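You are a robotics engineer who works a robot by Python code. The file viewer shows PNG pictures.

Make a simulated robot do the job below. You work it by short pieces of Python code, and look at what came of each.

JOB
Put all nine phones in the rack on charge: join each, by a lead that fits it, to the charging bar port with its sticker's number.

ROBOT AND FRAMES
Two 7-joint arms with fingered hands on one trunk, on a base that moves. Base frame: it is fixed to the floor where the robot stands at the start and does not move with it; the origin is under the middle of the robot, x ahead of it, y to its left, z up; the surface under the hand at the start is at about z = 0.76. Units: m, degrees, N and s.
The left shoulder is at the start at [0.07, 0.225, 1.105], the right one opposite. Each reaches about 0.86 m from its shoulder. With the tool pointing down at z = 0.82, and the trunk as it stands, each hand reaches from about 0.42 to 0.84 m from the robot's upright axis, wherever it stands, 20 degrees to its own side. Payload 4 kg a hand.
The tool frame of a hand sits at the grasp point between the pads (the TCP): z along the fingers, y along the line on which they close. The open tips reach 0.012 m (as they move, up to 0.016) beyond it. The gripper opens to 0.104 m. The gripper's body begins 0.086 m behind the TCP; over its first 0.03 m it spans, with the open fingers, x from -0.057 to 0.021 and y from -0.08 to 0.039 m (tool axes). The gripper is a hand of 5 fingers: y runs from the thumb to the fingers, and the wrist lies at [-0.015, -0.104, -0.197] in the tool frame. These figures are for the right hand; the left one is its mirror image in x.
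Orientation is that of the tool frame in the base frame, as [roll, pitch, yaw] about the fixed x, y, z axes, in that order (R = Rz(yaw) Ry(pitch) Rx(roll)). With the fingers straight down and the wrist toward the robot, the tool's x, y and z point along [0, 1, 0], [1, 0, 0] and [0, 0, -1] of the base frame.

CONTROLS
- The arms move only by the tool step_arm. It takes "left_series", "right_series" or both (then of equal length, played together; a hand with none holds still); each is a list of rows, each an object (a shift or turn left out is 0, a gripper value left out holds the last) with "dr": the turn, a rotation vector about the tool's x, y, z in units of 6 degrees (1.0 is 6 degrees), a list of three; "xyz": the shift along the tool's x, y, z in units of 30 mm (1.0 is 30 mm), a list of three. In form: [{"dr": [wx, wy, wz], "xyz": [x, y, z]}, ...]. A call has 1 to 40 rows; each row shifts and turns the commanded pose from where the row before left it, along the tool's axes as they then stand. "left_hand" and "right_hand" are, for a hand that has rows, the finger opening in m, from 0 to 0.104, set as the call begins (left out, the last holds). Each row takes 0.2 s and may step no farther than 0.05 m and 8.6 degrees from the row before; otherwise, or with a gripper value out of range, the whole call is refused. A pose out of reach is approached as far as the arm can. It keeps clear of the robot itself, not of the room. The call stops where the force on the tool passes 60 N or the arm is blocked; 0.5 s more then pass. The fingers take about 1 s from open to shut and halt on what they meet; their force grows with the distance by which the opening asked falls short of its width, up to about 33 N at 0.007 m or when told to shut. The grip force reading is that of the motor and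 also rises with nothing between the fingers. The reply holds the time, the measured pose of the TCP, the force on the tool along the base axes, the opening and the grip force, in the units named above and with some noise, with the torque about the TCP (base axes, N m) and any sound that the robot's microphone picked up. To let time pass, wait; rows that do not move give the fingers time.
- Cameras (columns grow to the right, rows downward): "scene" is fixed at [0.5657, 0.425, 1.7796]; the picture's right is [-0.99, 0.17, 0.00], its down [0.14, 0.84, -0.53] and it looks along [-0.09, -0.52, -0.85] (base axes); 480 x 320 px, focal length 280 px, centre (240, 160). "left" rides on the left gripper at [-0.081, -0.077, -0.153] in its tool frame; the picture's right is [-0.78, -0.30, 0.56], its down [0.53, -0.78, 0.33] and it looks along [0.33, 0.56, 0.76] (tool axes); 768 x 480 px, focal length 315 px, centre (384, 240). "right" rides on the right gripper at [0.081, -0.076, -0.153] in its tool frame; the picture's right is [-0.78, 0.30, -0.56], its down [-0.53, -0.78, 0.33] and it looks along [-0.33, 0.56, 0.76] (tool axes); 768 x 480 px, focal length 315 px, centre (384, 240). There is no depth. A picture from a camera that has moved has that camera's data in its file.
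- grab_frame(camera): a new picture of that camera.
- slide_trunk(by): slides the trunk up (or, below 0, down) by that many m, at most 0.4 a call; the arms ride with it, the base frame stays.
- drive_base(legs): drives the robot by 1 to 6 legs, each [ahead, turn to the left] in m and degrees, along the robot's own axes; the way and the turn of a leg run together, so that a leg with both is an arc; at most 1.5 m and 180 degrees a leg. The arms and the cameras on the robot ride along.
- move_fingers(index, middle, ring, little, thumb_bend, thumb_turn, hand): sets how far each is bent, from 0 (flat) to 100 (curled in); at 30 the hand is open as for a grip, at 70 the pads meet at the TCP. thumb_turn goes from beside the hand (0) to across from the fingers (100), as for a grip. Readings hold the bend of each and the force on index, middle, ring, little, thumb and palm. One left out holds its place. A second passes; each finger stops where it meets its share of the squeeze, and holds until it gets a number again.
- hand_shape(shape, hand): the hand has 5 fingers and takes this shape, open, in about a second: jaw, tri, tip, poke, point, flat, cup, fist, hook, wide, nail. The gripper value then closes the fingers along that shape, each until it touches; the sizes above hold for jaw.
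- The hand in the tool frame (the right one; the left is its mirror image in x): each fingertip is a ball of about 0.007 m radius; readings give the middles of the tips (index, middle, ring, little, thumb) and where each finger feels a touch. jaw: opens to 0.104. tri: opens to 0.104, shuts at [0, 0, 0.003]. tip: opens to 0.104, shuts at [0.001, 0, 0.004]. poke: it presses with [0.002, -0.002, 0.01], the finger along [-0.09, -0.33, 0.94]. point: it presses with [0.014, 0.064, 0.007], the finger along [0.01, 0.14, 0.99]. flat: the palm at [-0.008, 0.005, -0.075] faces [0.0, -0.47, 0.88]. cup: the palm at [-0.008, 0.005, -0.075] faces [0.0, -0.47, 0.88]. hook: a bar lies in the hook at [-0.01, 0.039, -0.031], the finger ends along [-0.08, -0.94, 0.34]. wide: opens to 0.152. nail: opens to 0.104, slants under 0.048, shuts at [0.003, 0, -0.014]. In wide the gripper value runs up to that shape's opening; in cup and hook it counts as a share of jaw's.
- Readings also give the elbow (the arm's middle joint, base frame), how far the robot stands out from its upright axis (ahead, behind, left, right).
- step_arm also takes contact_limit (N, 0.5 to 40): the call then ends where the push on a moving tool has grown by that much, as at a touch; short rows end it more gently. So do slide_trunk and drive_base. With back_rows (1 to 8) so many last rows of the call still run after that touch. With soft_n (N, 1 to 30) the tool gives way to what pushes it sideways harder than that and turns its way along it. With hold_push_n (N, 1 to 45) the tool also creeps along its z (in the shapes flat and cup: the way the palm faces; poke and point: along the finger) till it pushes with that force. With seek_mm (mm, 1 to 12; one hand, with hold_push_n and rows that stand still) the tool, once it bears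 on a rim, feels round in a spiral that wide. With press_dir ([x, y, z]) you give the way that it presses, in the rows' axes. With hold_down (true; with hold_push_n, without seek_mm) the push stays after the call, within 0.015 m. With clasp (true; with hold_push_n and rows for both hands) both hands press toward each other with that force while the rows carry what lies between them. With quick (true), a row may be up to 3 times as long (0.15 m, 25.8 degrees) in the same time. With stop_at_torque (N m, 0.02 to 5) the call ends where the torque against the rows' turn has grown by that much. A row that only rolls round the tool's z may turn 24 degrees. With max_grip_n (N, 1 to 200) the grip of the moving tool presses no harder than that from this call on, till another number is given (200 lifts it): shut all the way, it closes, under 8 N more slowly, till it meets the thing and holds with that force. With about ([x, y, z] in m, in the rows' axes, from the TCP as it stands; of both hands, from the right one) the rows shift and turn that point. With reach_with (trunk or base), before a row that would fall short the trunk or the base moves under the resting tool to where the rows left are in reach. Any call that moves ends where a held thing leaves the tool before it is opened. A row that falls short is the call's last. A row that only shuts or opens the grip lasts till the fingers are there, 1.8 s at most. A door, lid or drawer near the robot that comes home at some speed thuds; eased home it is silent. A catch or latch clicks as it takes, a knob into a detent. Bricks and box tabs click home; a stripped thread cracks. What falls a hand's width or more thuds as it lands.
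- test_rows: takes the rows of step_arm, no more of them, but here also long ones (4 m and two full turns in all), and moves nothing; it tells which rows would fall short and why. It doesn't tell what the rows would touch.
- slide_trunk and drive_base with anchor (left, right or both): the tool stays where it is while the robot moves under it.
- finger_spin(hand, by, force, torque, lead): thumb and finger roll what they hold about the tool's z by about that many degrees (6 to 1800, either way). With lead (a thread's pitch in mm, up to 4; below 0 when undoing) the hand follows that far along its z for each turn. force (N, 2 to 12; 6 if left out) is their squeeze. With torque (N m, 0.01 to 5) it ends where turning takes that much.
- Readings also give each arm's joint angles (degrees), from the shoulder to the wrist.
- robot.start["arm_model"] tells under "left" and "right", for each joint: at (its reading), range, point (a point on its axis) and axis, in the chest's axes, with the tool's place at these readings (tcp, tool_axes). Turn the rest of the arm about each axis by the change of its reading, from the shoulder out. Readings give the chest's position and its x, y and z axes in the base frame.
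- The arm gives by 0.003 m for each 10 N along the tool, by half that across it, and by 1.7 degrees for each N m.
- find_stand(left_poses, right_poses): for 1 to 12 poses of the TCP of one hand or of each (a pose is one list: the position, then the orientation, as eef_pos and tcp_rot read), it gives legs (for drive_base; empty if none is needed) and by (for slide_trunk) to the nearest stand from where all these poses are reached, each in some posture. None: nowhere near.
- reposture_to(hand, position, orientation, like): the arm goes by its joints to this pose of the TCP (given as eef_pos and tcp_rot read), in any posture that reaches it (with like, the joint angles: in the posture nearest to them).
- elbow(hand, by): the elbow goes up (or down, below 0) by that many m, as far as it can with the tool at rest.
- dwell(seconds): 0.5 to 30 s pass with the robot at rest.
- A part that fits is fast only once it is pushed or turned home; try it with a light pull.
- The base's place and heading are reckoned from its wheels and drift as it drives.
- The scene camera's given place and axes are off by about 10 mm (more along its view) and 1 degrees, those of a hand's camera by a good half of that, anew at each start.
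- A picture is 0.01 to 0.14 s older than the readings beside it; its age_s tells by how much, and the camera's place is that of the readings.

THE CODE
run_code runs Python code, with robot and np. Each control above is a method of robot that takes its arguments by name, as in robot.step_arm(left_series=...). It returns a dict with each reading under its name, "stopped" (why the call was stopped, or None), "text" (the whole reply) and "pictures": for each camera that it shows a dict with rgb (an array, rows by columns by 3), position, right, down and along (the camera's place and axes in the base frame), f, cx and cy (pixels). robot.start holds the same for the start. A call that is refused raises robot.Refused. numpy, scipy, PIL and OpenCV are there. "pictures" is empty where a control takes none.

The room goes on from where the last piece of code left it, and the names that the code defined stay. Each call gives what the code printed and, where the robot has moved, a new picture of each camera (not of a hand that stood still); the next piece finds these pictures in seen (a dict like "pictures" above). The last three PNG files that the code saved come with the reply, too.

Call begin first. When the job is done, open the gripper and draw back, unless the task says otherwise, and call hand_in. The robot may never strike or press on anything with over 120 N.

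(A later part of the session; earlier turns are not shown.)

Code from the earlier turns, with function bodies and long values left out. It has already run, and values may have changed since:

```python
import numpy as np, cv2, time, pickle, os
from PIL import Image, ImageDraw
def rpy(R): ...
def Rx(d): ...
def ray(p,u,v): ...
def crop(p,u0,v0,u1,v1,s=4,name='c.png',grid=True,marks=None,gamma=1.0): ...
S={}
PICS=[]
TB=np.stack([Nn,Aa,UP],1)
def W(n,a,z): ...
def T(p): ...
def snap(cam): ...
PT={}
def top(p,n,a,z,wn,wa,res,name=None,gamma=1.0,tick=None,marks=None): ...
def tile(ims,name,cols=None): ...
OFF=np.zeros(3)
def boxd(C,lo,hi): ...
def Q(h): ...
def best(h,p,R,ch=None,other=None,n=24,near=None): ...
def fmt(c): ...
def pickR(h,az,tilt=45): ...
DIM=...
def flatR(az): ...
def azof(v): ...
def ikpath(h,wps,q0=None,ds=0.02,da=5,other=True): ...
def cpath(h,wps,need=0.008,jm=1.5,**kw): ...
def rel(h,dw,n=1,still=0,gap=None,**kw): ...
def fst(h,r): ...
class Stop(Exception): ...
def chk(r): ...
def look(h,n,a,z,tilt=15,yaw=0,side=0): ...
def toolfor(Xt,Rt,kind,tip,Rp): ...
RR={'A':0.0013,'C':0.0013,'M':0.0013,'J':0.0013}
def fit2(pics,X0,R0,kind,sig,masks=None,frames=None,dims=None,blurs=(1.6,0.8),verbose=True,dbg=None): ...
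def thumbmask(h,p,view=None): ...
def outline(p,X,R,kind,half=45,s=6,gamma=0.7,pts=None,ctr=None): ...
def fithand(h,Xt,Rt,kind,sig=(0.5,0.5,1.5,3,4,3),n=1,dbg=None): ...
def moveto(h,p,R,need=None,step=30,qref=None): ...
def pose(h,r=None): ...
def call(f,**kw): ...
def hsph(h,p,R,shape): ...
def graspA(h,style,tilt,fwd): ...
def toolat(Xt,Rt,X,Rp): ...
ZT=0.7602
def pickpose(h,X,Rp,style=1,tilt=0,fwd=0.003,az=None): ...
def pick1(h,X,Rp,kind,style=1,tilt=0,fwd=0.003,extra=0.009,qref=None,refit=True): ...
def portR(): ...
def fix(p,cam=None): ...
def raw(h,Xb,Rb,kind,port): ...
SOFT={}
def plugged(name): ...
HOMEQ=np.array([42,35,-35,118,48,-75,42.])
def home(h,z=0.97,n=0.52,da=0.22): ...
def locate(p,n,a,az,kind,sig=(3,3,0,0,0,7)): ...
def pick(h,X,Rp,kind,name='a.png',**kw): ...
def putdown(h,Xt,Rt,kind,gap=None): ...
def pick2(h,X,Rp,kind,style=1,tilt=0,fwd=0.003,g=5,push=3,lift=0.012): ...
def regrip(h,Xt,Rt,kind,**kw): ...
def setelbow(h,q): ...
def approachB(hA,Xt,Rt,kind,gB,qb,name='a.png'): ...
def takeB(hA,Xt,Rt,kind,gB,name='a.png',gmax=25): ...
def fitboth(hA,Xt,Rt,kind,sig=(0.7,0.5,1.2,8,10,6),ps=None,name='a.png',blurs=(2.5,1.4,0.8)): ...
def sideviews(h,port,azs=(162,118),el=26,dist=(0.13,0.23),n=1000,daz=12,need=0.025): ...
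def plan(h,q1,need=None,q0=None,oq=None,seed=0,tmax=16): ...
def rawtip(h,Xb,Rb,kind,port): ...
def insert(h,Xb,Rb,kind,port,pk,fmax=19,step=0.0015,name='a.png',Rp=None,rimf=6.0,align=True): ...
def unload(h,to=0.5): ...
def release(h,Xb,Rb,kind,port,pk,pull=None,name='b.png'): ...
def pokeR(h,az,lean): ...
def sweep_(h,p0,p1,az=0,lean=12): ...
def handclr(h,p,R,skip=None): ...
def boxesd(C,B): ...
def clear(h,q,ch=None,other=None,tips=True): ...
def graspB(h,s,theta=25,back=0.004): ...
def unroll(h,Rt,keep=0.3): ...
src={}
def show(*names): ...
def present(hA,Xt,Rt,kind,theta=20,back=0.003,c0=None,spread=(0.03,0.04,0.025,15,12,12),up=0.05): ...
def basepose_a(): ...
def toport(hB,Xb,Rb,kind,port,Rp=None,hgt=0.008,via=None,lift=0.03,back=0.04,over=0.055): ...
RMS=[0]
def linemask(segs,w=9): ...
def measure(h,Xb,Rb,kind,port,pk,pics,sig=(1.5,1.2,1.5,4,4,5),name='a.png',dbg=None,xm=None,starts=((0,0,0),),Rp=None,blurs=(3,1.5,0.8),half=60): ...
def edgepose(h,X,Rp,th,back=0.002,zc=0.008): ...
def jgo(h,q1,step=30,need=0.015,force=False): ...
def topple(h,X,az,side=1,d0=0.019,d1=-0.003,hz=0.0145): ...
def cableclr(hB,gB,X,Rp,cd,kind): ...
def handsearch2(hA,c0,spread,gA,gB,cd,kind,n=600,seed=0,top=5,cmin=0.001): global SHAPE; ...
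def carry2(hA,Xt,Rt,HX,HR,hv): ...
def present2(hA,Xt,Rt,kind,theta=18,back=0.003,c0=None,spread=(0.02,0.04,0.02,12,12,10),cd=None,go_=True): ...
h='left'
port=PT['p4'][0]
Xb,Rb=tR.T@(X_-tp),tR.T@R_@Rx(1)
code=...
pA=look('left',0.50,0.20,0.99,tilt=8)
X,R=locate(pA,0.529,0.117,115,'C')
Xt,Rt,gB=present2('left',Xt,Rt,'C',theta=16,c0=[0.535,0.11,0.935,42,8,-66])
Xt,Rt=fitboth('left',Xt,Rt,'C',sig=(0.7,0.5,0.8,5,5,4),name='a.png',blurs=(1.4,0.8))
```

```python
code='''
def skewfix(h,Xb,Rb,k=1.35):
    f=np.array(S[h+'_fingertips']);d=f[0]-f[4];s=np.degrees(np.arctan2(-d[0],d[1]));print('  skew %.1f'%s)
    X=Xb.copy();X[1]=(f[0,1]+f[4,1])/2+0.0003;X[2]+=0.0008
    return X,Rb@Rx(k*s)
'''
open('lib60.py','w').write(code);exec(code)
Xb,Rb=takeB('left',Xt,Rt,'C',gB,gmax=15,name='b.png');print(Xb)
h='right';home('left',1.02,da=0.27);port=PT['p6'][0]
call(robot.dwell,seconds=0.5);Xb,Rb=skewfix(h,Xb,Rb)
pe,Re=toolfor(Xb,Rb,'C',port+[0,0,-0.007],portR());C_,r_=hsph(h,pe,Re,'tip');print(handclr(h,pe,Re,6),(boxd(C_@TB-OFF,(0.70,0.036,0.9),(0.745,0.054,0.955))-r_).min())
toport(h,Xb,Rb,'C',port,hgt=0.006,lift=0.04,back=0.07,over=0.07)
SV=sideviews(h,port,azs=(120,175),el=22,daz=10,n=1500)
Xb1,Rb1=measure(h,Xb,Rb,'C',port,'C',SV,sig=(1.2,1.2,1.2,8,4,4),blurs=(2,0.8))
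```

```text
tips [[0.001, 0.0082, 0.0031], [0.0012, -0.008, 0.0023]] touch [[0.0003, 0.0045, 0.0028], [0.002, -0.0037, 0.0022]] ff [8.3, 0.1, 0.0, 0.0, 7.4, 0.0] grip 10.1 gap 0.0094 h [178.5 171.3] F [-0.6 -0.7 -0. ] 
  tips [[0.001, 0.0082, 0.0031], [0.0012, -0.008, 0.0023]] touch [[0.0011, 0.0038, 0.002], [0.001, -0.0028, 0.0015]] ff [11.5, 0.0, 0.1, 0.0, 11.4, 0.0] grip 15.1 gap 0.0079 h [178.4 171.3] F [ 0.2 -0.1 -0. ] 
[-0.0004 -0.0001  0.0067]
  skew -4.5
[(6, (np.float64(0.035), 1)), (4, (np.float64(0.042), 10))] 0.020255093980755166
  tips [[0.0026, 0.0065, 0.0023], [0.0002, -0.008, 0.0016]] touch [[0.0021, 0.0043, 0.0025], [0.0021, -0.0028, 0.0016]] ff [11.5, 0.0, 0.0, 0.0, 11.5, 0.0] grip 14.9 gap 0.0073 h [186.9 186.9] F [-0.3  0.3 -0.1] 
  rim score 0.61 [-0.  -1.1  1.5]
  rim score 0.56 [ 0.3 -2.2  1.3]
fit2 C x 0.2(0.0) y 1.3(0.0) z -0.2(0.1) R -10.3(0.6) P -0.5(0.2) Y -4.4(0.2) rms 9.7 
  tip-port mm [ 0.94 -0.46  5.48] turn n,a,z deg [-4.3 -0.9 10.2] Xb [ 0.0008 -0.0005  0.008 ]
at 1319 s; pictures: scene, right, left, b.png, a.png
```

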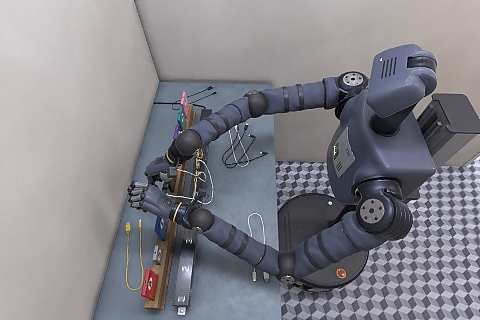

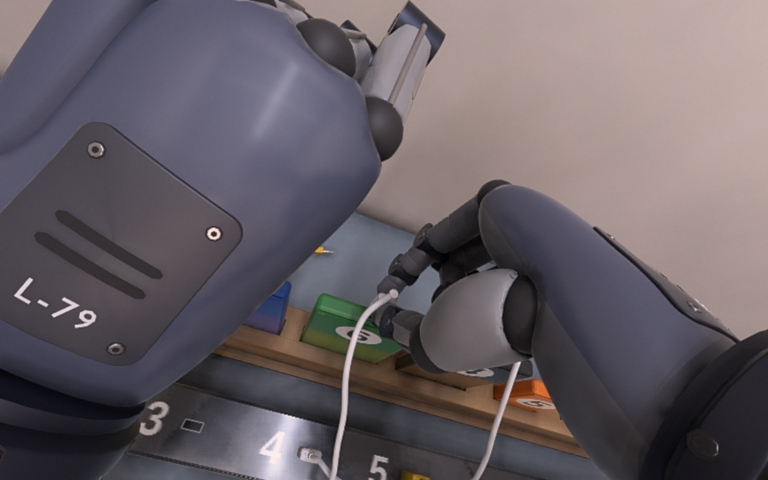

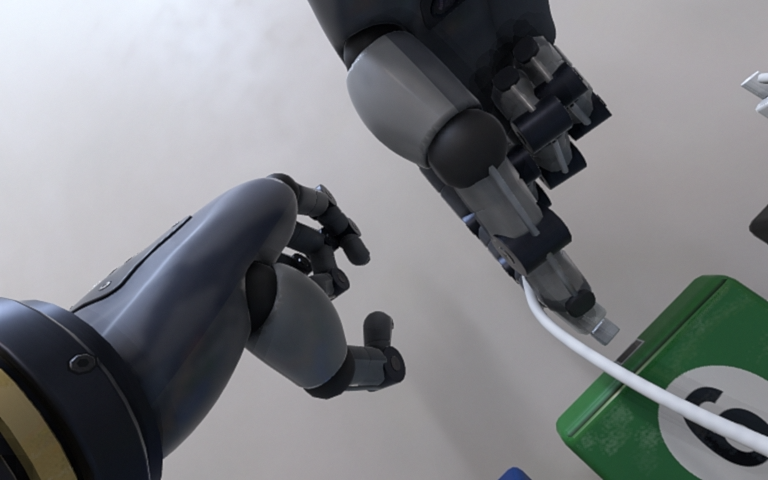

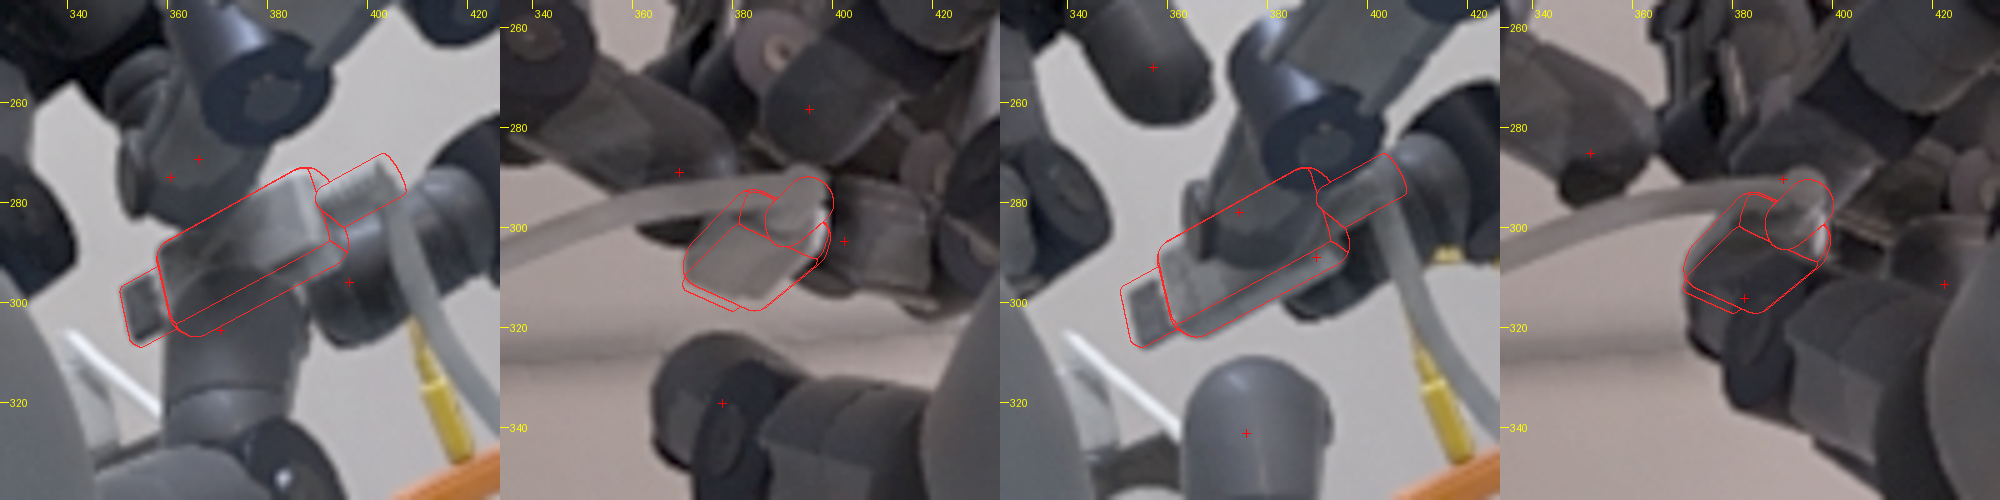

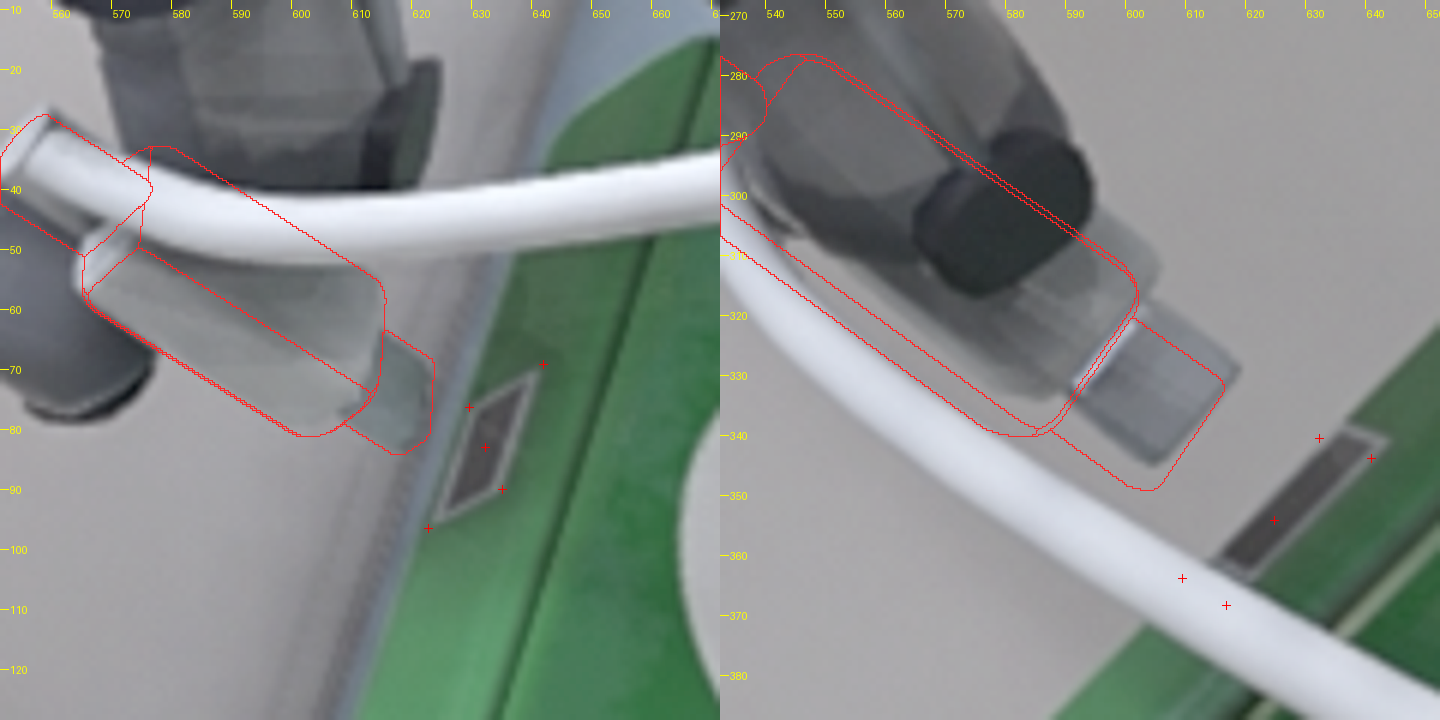

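```python
c=open('lib58.py').read();i=c.index('def measure')
code=c[i:].replace("half=60):","half=60,xr=None,auto=None):").replace("for p in pics:\n        q,sh,s=onport(p,port,pk);","for i,p in enumerate(pics):\n        q,sh,s=onport(p,port,pk) if not xr or xr[i] is None else onpix(p,port,xr[i]);").replace("(linemask(xm[i] if xm else None)>0)","(linemask(xm[i] if xm else None)>0)|(whitemask(q) if (kind=='C' if auto is None else auto) else False)")+'''
def onpix(p,X,uv):
    f=fix(p);o,r=ray(f,*uv);v=X-o;sh=v-r*(v@r);q={k:f[k] for k in f if k not in('tp',)};q['position']=o+sh;return q,sh,1.0
def whitemask(p,thr=192):
    g=p['rgb'].min(2);m=cv2.morphologyEx((g>thr).astype(np.uint8),cv2.MORPH_OPEN,np.ones((3,3),np.uint8));n,lab,stt,_=cv2.connectedComponentsWithStats(m)
    keep=[i for i in range(1,n) if max(stt[i,2],stt[i,3])>45 and stt[i,4]<16*(stt[i,2]+stt[i,3])]
    return cv2.dilate(np.isin(lab,keep).astype(np.uint8),cv2.getStructuringElement(cv2.MORPH_ELLIPSE,(11,11)))>0
'''
open('lib61.py','w').write(code);exec(code)
Xb1,Rb1=measure(h,Xb,Rb,'C',port,'C',SV,sig=(1.2,1.2,1.2,8,4,4),blurs=(2,0.8),xr=[None,(627.8,351.3)],half=45,starts=((0,0,0),(0,1,-3,-5)))
print([whitemask(p).sum() for p in SV])
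```

```text
rim score 0.61 [-0.  -1.1  1.5]
  rim score 1.00 [ 0.4 -0.9  1.2]
fit2 C x 0.4(0.0) y 0.1(0.0) z 0.5(0.1) R -0.6(0.6) P -1.5(0.2) Y -1.1(0.2) rms 8.0 
fit2 C x -0.0(0.0) y -0.1(0.0) z -0.2(0.1) R 2.6(0.6) P -0.3(0.2) Y -0.5(0.2) rms 8.3 
  tip-port mm [ 1.82 -0.65  5.25] turn n,a,z deg [-0.9 -1.9  0.5] Xb [-0.0003  0.0003  0.0079]
[np.int64(3195), np.int64(2640)]
at 1319 s; pictures: a.png
```

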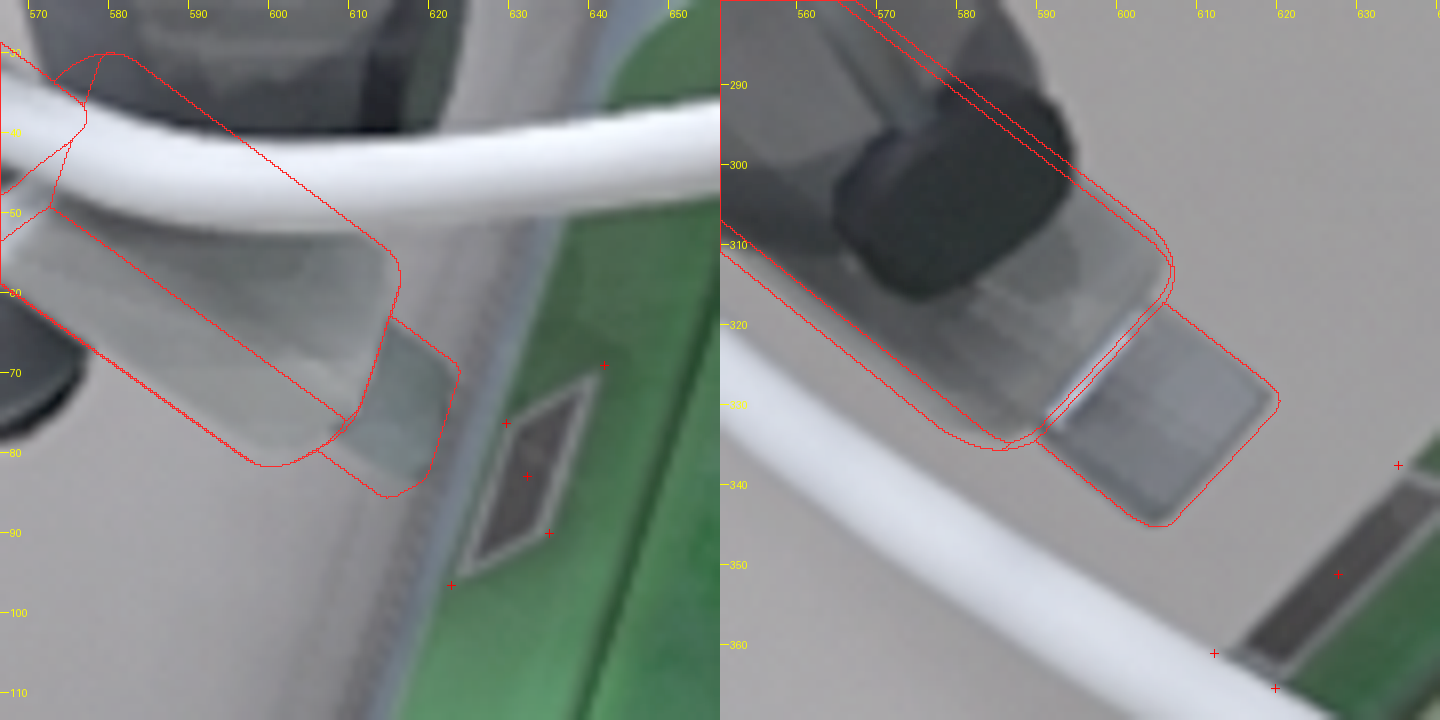

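```python
Xb,Rb=Xb1,Rb1
ok=insert(h,Xb,Rb,'C',port,'C',fmax=13,step=0.0012,rimf=4.0);print(ok);fst(h,S)
if ok: release(h,Xb,Rb,'C',port,'C');plugged('p6')
```

```text
[ 1.1 -0.4  1.9] [ 0.4 -0.3  0.2] depth 0.4
    [-0.3 -0.1  0.3] [0.3 0.  0.6] depth -0.5
    [ 0.3  0.3 -0. ] [-0.4  0.5  1.7] depth -0.9
    [ 0.3  0.4 -1.3] [-0.1  0.1  2.4] depth -1.6
    [ 0.2  0.4 -1.6] [ 0.2 -0.1  3.7] depth -1.9
    [-0.2  0.3 -1.5] [0.1 0.1 4.6] depth -2.5
    [-0.5 -0.2 -1.6] [0.3 0.3 5.2] depth -3.3
    [-1.4 -0.8 -3.5] [0.7 0.1 7.9] depth -2.6
    [-1.8 -0.6 -3.8] [ 0.  -0.1  9.2] depth -2.9
    [-1.3 -1.  -3.9] [0.1 0.3 9.6] depth -3.8
    [-1.3  0.3 -3. ] [ 0.7 -0.2 12.2] depth -3.2
    [-1.   0.  -3.2] [ 0.5  0.5 12.4] depth -4.3
    [-0.7 -0.4 -3.4] [-0.1  0.4 12.8] depth -5.3
  > heard: snap
    [-1.1 -0.3 -7.8] [0.5 0.1 8.2] depth -9.6
    [-0.8 -0.3 -8.2] [ 0.6  0.9 10.1]
True
  tips [[0.0026, 0.0065, 0.0023], [0.0009, -0.0082, 0.0022]] touch [[0.0028, 0.0042, 0.0033], [0.0023, -0.0029, 0.0014]] ff [13.9, 0.0, 0.0, 0.0, 13.4, 0.0] grip 14.8 gap 0.0075 h [174.5 174.4] F [ 0.6  0.9 10.1] 
  force before opening 0.78
at 1344 s; pictures: scene, right, a.png, b.png
```

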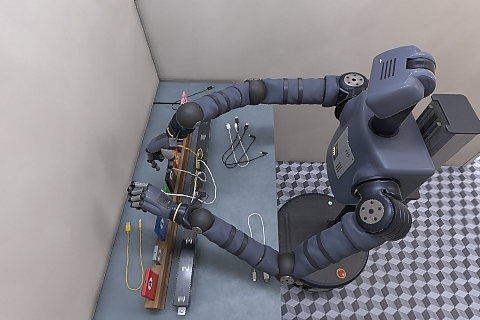

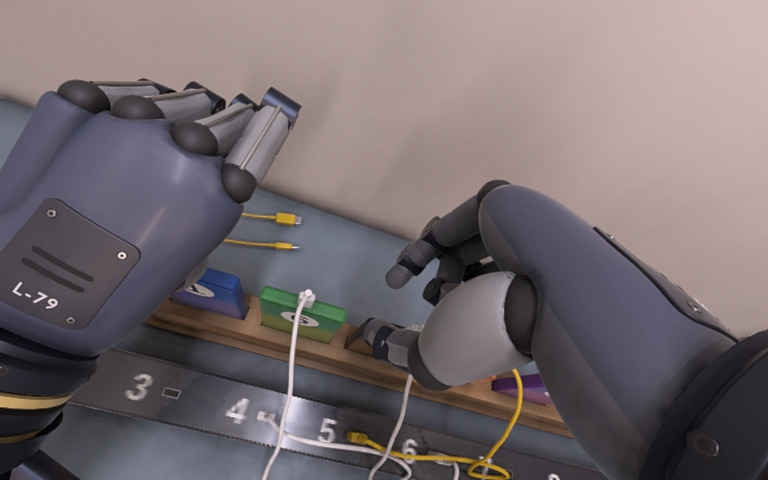

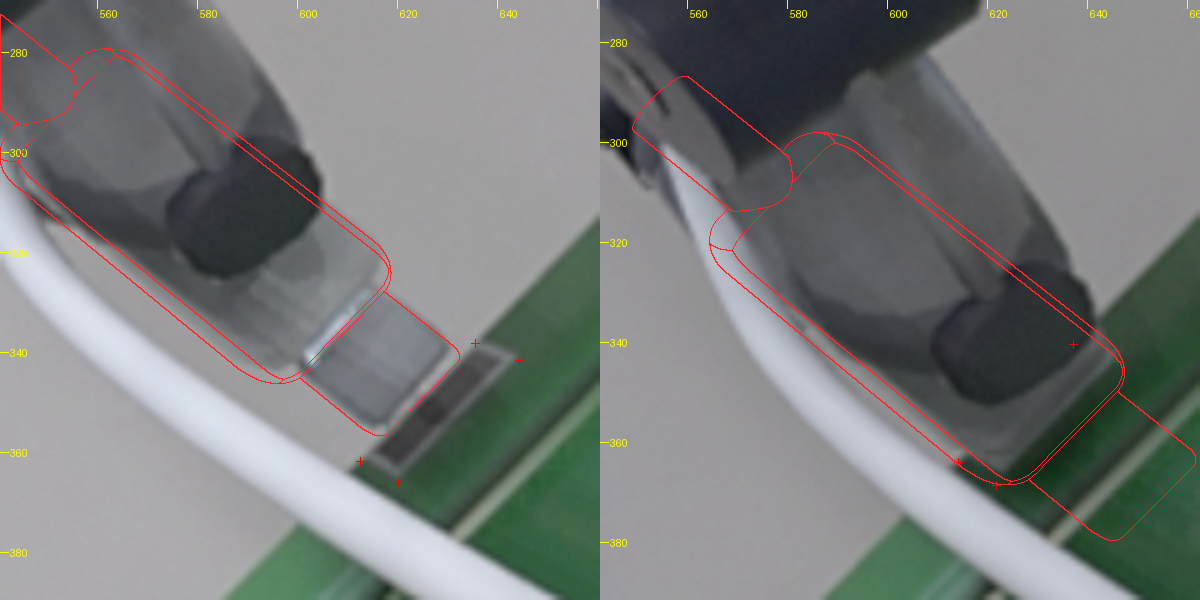

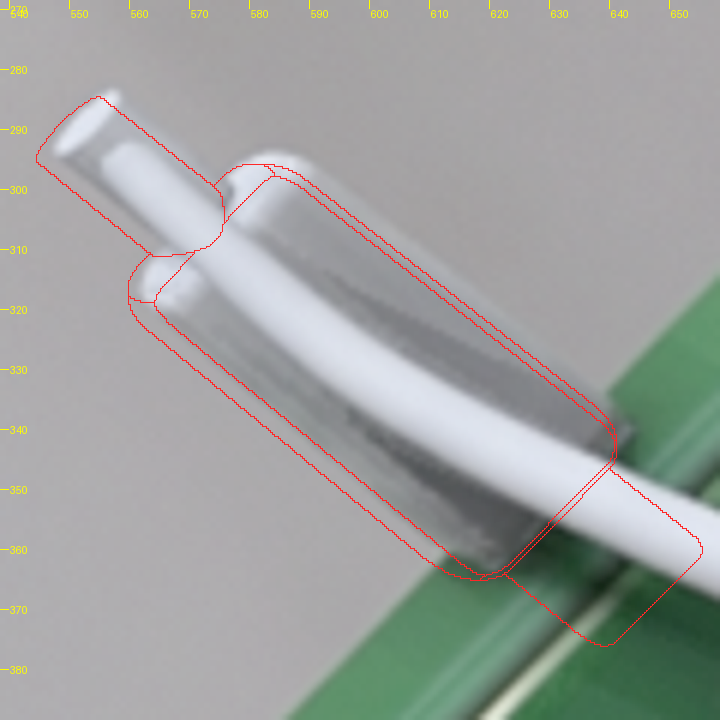

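```python
SOFT['w6']=((0.55,-0.06,0.76),(0.74,0.16,0.90))
chk(rel('left',W(-0.05,0.06,0.02),4,1));home('left',1.02,da=0.27);home('right',1.02)
pA=look('right',0.45,-0.33,0.98,tilt=5);pB=look('right',0.47,-0.22,0.92,tilt=5)
top(pA,0.47,-0.21,ZT+0.003,0.27,0.36,0.00027,'a.png',gamma=0.75)
top(pB,0.50,-0.14,ZT+0.003,0.16,0.20,0.00017,'b.png',gamma=0.6)
```

```text
posture differs [ 31.  93. -55. 113.  95. -46.  50.] [ 60.  93. -83. 113.  93. -48.  50.] 0.021
Traceback (most recent call last):
  File "code162", line 3, in <module>
    pA=look('right',0.45,-0.33,0.98,tilt=5);pB=look('right',0.47,-0.22,0.92,tilt=5)
                                               ~~~~^^^^^^^^^^^^^^^^^^^^^^^^^^^^^^^^
Stop: poor posture [ 38.  75. -65. 117.  68. -50.  76.] {'table': -0.036, 'bar': 0.115, 'rack': 0.186, 'phones': 0.22, 'wall': 0.037, 'body': 0.271, 'other': 0.482, 'soft': 0.136}
at 1358 s; pictures: scene, right, left
```

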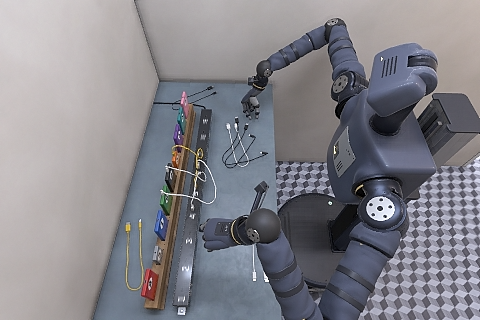

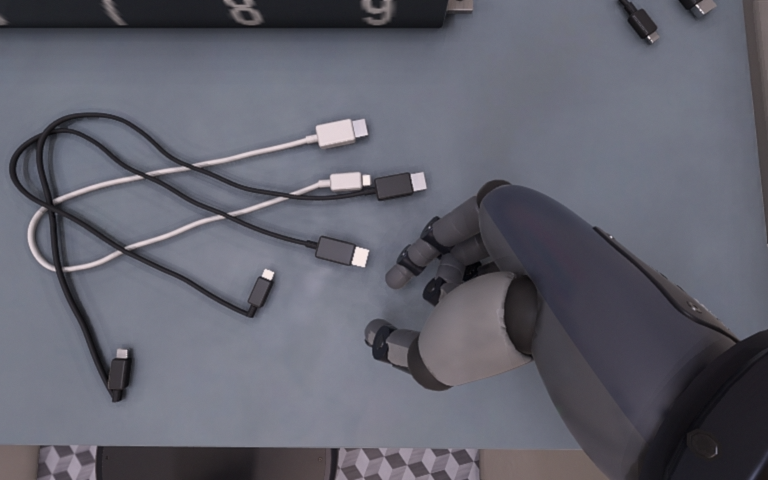

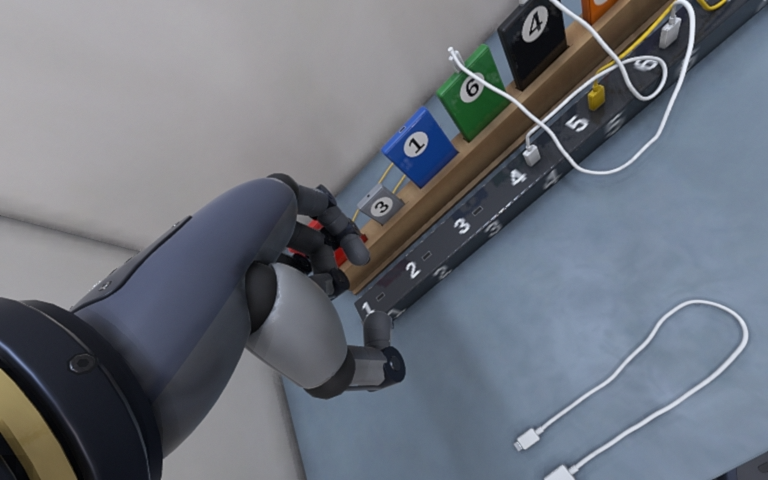

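```python
top(pA,0.47,-0.21,ZT+0.003,0.23,0.32,0.00027,'a.png',gamma=0.75)
crop(pA,0,100,150,290,6,'b.png',gamma=0.5)
print(Q('right').round(),fmt(clear('right',Q('right'))))
```

```text
[ 31.  93. -55. 113.  94. -46.  50.] {'table': 0.013, 'bar': 0.139, 'rack': 0.205, 'phones': 0.239, 'wall': 0.021, 'body': 0.326, 'soft': 0.245}
at 1358 s; pictures: a.png, b.png
```

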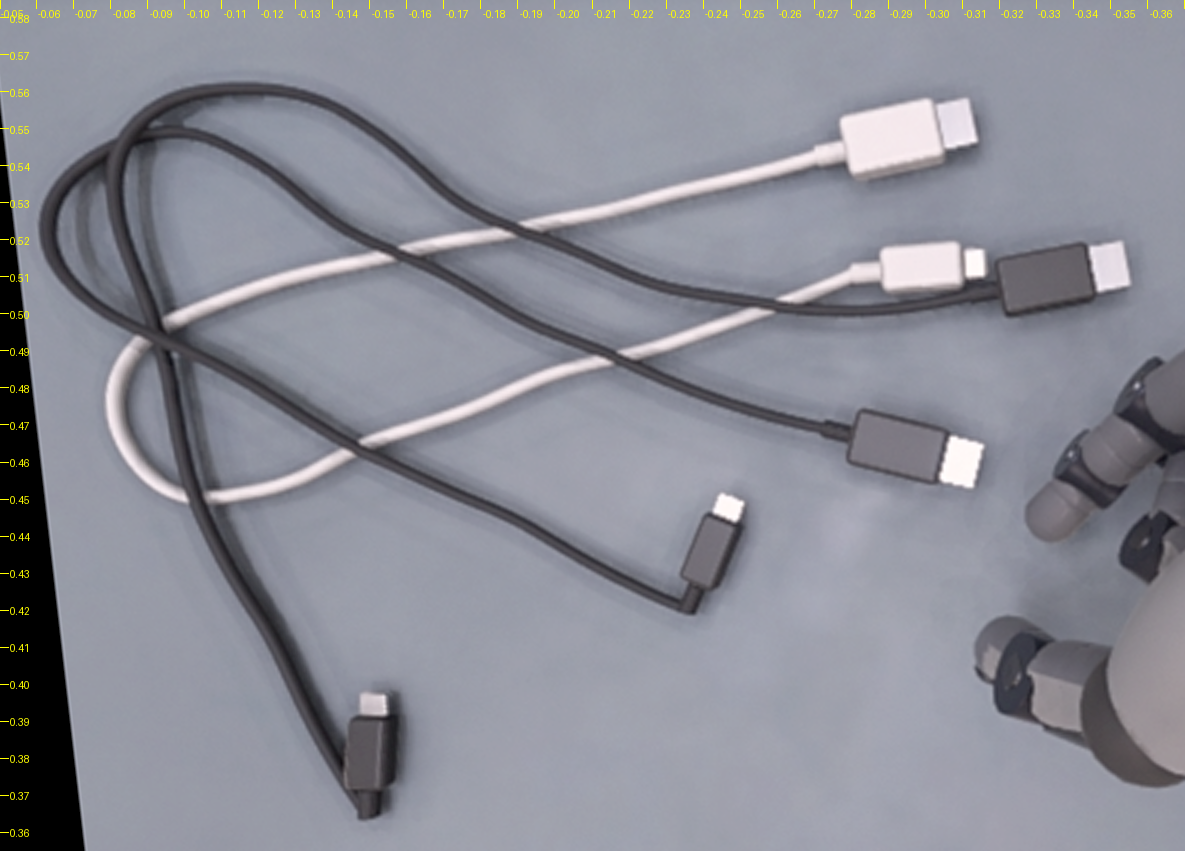

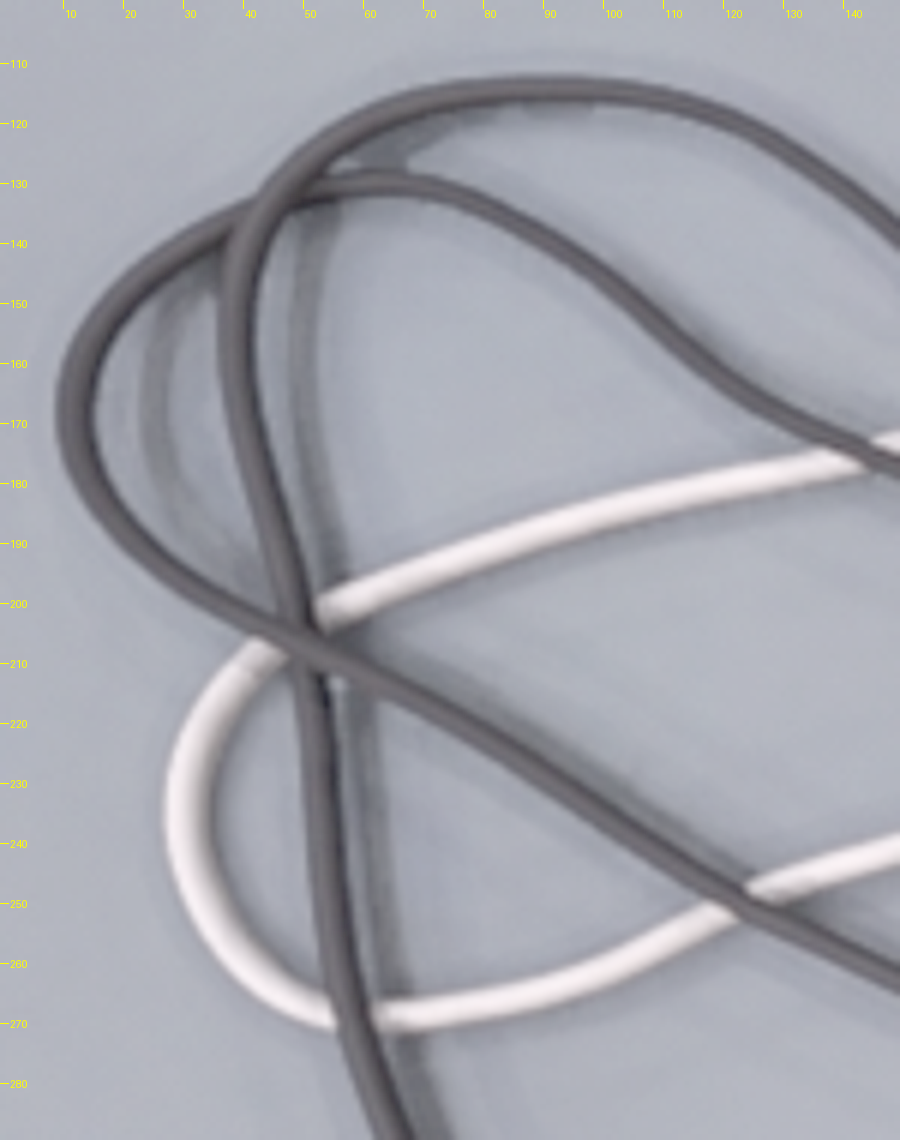

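```python
RR['M']=0.002
X,R,d=fit2([pA],W(0.436,-0.243,ZT+0.003),flatR(-22),'M',(3,3,0,0,0,7),blurs=(1.6,0.8),dims=[0,1,2,3,4]);print(T(X),azof(R[:,0]))
G,Rg=pickpose('right',X,R);q,sc=best('right',G,Rg,near=np.array(HOMEQ));print(q.round(),sc,fmt(clear('right',q)))
DIM['M']=[d[0],d[1],0.006,d[3],d[4],0.002]
chk(rel('right',[0,0,0.05],3,1))
X,R,i0=pick1('right',X,R,'M',qref=q);p=PICS[-1]
X,R,d=fit2([pA,p],X,R,'M',(2,2,1,0,0,4),masks=[None,thumbmask('right',p)],blurs=(1.2,0.8),dims=[0,1,2,3,4,5]);print(T(X),azof(R[:,0]))
DIM['M']=list(d[:6]);tile([outline(pA,X,R,'M',35,8),outline(p,X,R,'M',35,8)],'a.png')
```

```text
fit2 M x -0.1(0.0) y 0.7(0.0) Y 1.0(0.2) rms 6.3 [19.5 10.3  7.1  5.6  7.   2.   2. ]
[ 0.4362 -0.2424  0.7632] -20.998873116471128
[ -1.  41.   5. 114.  74. -87. -51.] 1.2563760933294612 {'table': -0.015, 'bar': 0.132, 'rack': 0.2, 'phones': 0.232, 'wall': 0.133, 'body': 0.228, 'soft': 0.137}
fit2 M x 1.2(0.2) y 0.3(0.1) Y -3.4(0.7) rms 6.1 
fit2 M x -0.8(0.1) y -0.9(0.1) z 1.9(0.2) Y 2.8(0.2) rms 6.1 [19.4 10.2  6.1  5.6  7.   1.7  2. ]
[ 0.4363 -0.243   0.7651] -21.574419095459184
at 1373 s; pictures: scene, right, a.png
```

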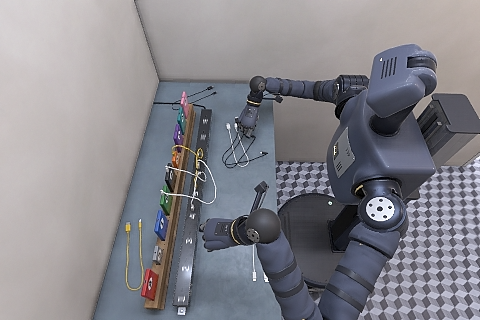

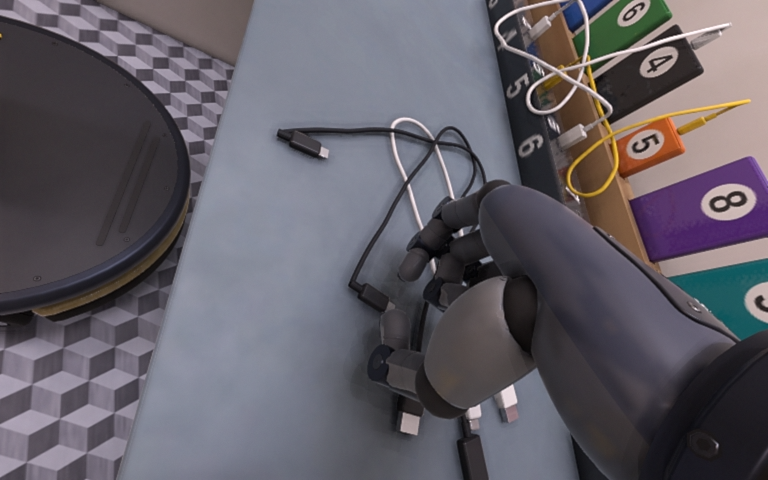

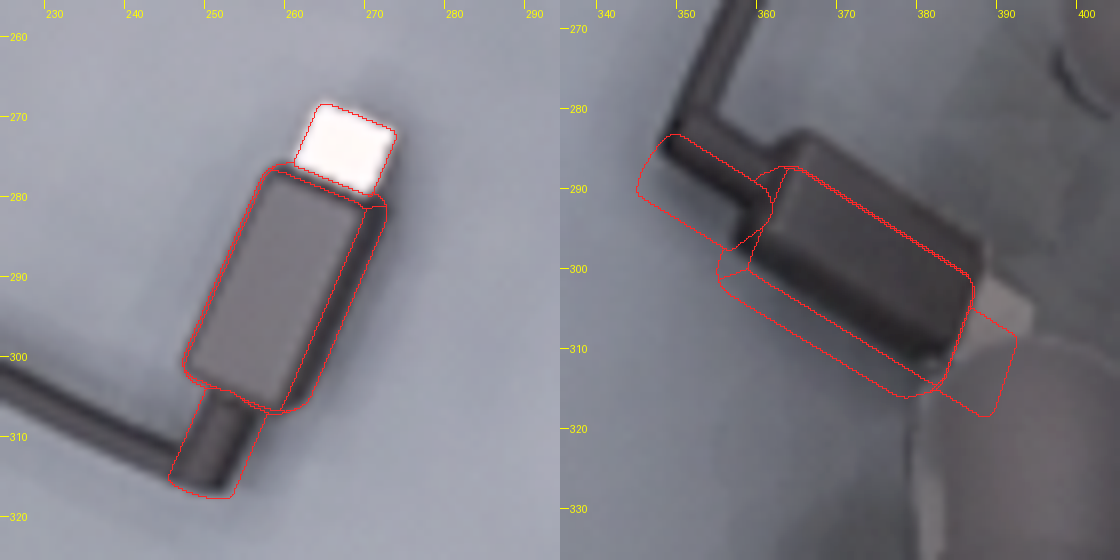

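```python
code='''
def mfit(ps,X,R,kind,sig,masks=None,d=0.002,blurs=(1.4,0.8)):
    out=[]
    for s in((0,0),(0,1),(0,-1),(1,0),(-1,0)):
        x,r=fit2(ps,X+R@np.array([s[0],s[1],0])*d,R,kind,sig,masks=masks,blurs=blurs,verbose=False);out.append((RMS[0],x,r))
    print('  mfit',[(round(float(o[0]),1),(R.T@(o[1]-X)*1e3).round(1)[:2].tolist()) for o in out])
    return min(out,key=lambda o:o[0])[1:]
'''
open('lib62.py','w').write(code);exec(code)
DIM['M']=[0.0195,0.0103,0.006,0.0056,0.007,0.0019];X[2]=ZT+0.003
X2,R2=mfit([p],X,R,'M',(2,2,0,0,0,4),masks=[thumbmask('right',p)]);print(T(X2),azof(R2[:,0]))
tile([outline(pA,X2,R2,'M',35,8),outline(p,X2,R2,'M',35,8)],'a.png');print(T(pose('right')[0]),T(pose('right',S)[0]))
```

```text
mfit [(6.1, [1.1, 0.4]), (4.5, [0.9, 3.9]), (6.1, [1.1, 0.2]), (6.0, [1.8, 0.2]), (6.2, [0.8, 0.3])]
[ 0.4385 -0.2397  0.7632] -21.15386742821546
[ 0.4422 -0.2446  0.7767] [ 0.4424 -0.2455  0.7767]
at 1373 s; pictures: a.png
```

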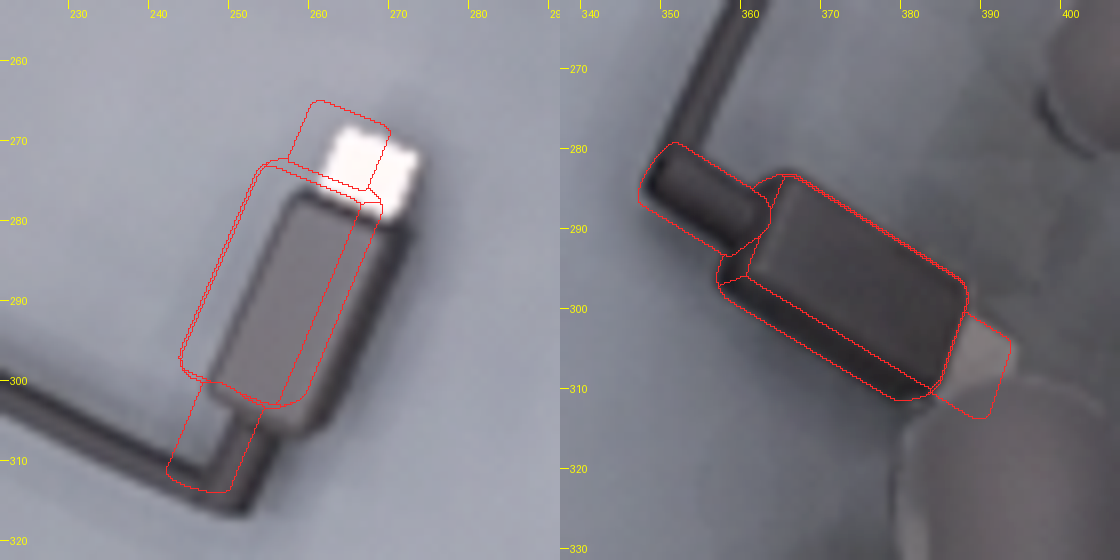

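```python
code=src['pick1'][1].replace("X,Rp=fit2([p],X,Rp,kind,[2,2,0,0,0,4],masks=[thumbmask(h,p)],blurs=(2.2,0.8))","X,Rp=mfit([p],X,Rp,kind,[2,2,0,0,0,4],masks=[thumbmask(h,p)])")+'''
def relay(h,Xt,kind,pts,ds=0.012,da=4):
    """carry the plug through (n,a,height,az)"""
    g=graspA(h,1,0,0)[1];wps=[toolat(Xt,g,W(n,a,ZT+z),flatR(az)) for n,a,z,az in pts];qs,m=ikpath(h,wps);print('  relay',fmt(m),qs[-1].round())
    if m['wall']<0.02: raise Stop('wall')
    r=chk(cpath(h,wps,ds=ds,da=da,still=2));fst(h,r);return r
'''
open('lib63.py','w').write(code);exec(code)
Xt,Rt,i1=pick2('right',X2,R2,'M',fwd=0.002);i1.save('b.png');print(rpy(graspA('right',1,0,0)[1].T@Rt).round(1))
if Xt[2]<-0.008:
    relay('right',Xt,'M',[(0.43,-0.22,0.04,-20),(0.405,-0.14,0.055,-15),(0.40,-0.04,0.045,-15),(0.42,0.05,0.02,-25)])
    Image.fromarray(snap('scene')['rgb'][90:230,170:310]).resize((840,840),Image.LANCZOS).save('a.png')
```

```text
tips [[0.003, 0.0173, -0.0137], [0.0028, -0.0169, -0.015]] touch [[0.0063, 0.0128, -0.0066]] ff [1.7, 0.1, 0.1, 0.0, 0.0, 0.0] grip 0.1 gap 0.0195 h [7.5 8.9] F [ 0.6 -0.3  1.7] stopped in row 8 (right hand): the force on the tool changed by as much as was asked; the commanded pose now lies on the row's line, as far along as the tool got
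  tips [[0.003, 0.0173, -0.0137], [0.0028, -0.0169, -0.015]] touch [[0.0064, 0.0115, -0.0068]] ff [3.6, 0.1, 0.1, 0.0, 0.0, 0.0] grip 0.1 gap 0.0186 h [8.  9.5] F [-0.2 -0.8  3.2] 
  tips [[0.0038, 0.0104, -0.0139], [0.0027, -0.0127, -0.0161]] touch [[0.003, 0.0061, -0.009], [0.003, -0.007, -0.014]] ff [5.8, 0.1, 0.0, 0.1, 4.1, 0.0] grip 5.0 gap 0.0079 h [7.7 9.9] F [0.4 0.3 1.9] 
  tips [[0.0038, 0.0104, -0.0139], [0.0027, -0.0127, -0.0161]] touch [[0.001, 0.0039, -0.011], [0.0023, -0.0078, -0.0132]] ff [3.2, 0.1, 0.0, 0.1, 3.1, 0.0] grip 5.7 gap 0.0076 h [16.8 19. ] F [ 0.3  0.1 -0.1] 
fit2 M x -1.4(0.3) y 0.2(0.2) z -0.3(0.4) R -0.9(2.4) P -5.3(1.5) Y -0.4(1.0) rms 4.6 
  in hand [ 0.0048 -0.0007 -0.0089]
[-0.8 -5.4 -0.3]
  relay {'table': 0.037, 'bar': 0.137, 'rack': 0.205, 'phones': 0.235, 'wall': 0.118, 'body': 0.088, 'other': 0.287, 'jm': 13.024} [ 18.  15. -38. 124.  36. -89. -11.]
  tips [[0.0038, 0.0091, -0.0137], [0.0031, -0.0131, -0.0149]] touch [[0.0019, 0.0038, -0.0109], [0.0033, -0.0065, -0.0129]] ff [3.4, 0.1, 0.0, 0.0, 3.5, 0.0] grip 5.3 gap 0.0073 h [25.6 26.7] F [ 0.2  0.  -0. ]
at 1387 s; pictures: scene, right, b.png, a.png
```

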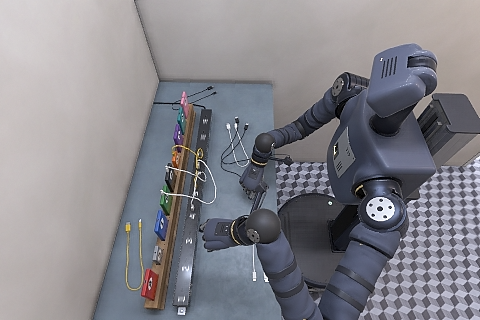

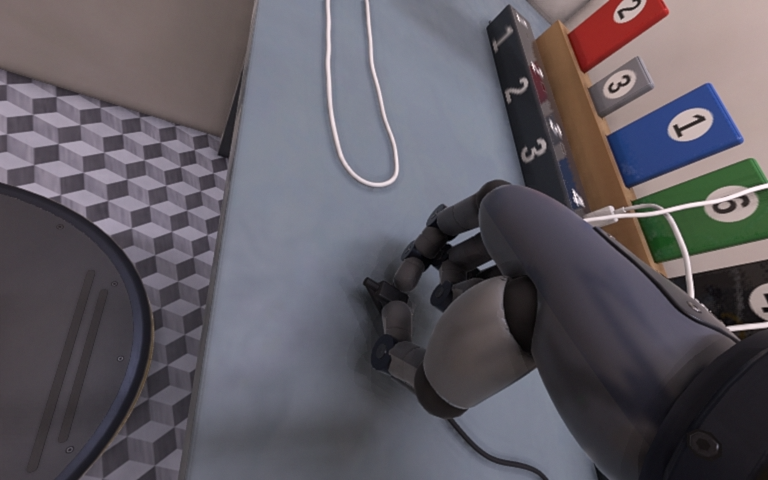

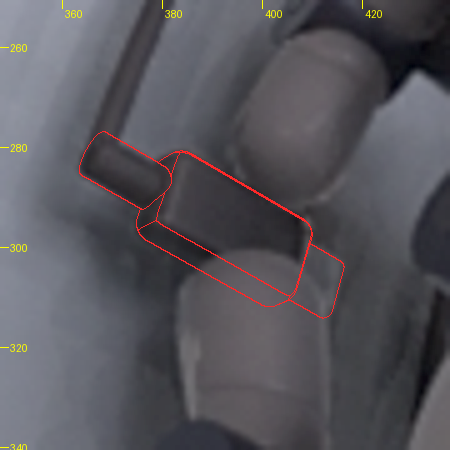

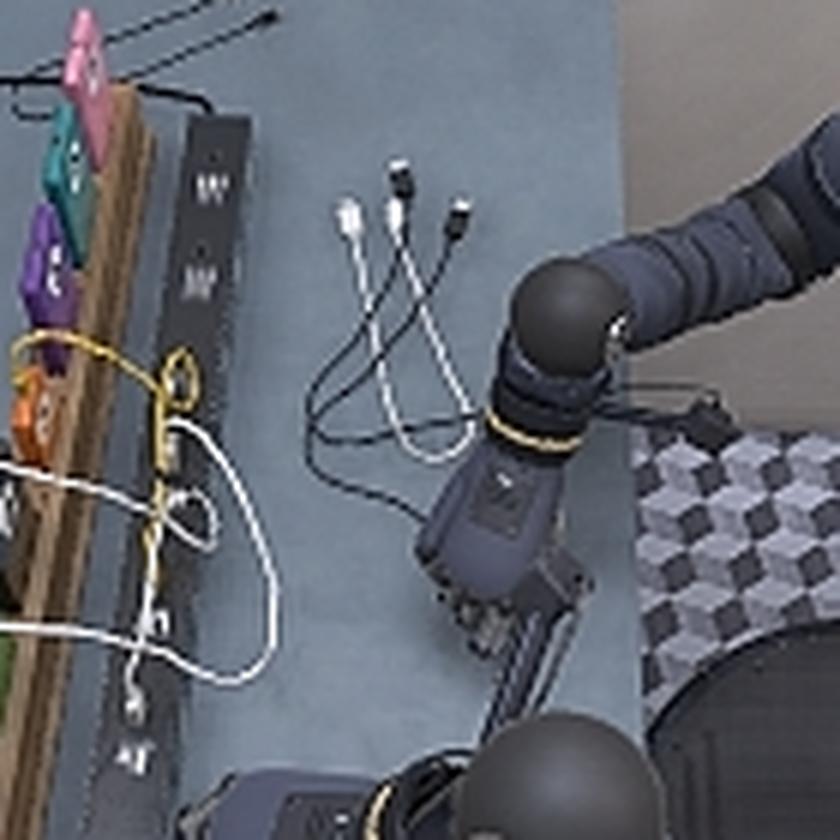

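```python
putdown('right',Xt,Rt,'M');chk(rel('right',[0,0,0.05],3,1))
moveto('right',W(0.48,-0.29,0.86),pickR('right',-85,0),qref=HOMEQ);p=snap('right')
top(p,0.48,-0.17,ZT+0.003,0.26,0.42,0.0004,'b.png',gamma=0.75)
X,R=mfit([p],W(0.5095,-0.331,ZT+0.004),flatR(-81),'A',(3,3,0,0,0,6),masks=[thumbmask('right',p)]);print(T(X),azof(R[:,0]))
X,R,i0=pick1('right',X,R,'A',qref=HOMEQ);i0.save('a.png')
```

```text
mfit [(5.6, [-0.3, -1.2]), (5.5, [-0.3, -1.1]), (5.7, [-0.2, -1.5]), (5.6, [-0.2, -1.2]), (5.6, [-0.4, -1.3])]
[ 0.5083 -0.3309  0.7642] -84.2754032080068
  mfit [(4.4, [0.6, 2.2]), (4.4, [0.5, 2.2]), (4.5, [0.6, 2.2]), (4.4, [0.6, 2.2]), (4.4, [0.5, 2.2])]
at 1403 s; pictures: scene, right, b.png, a.png
```

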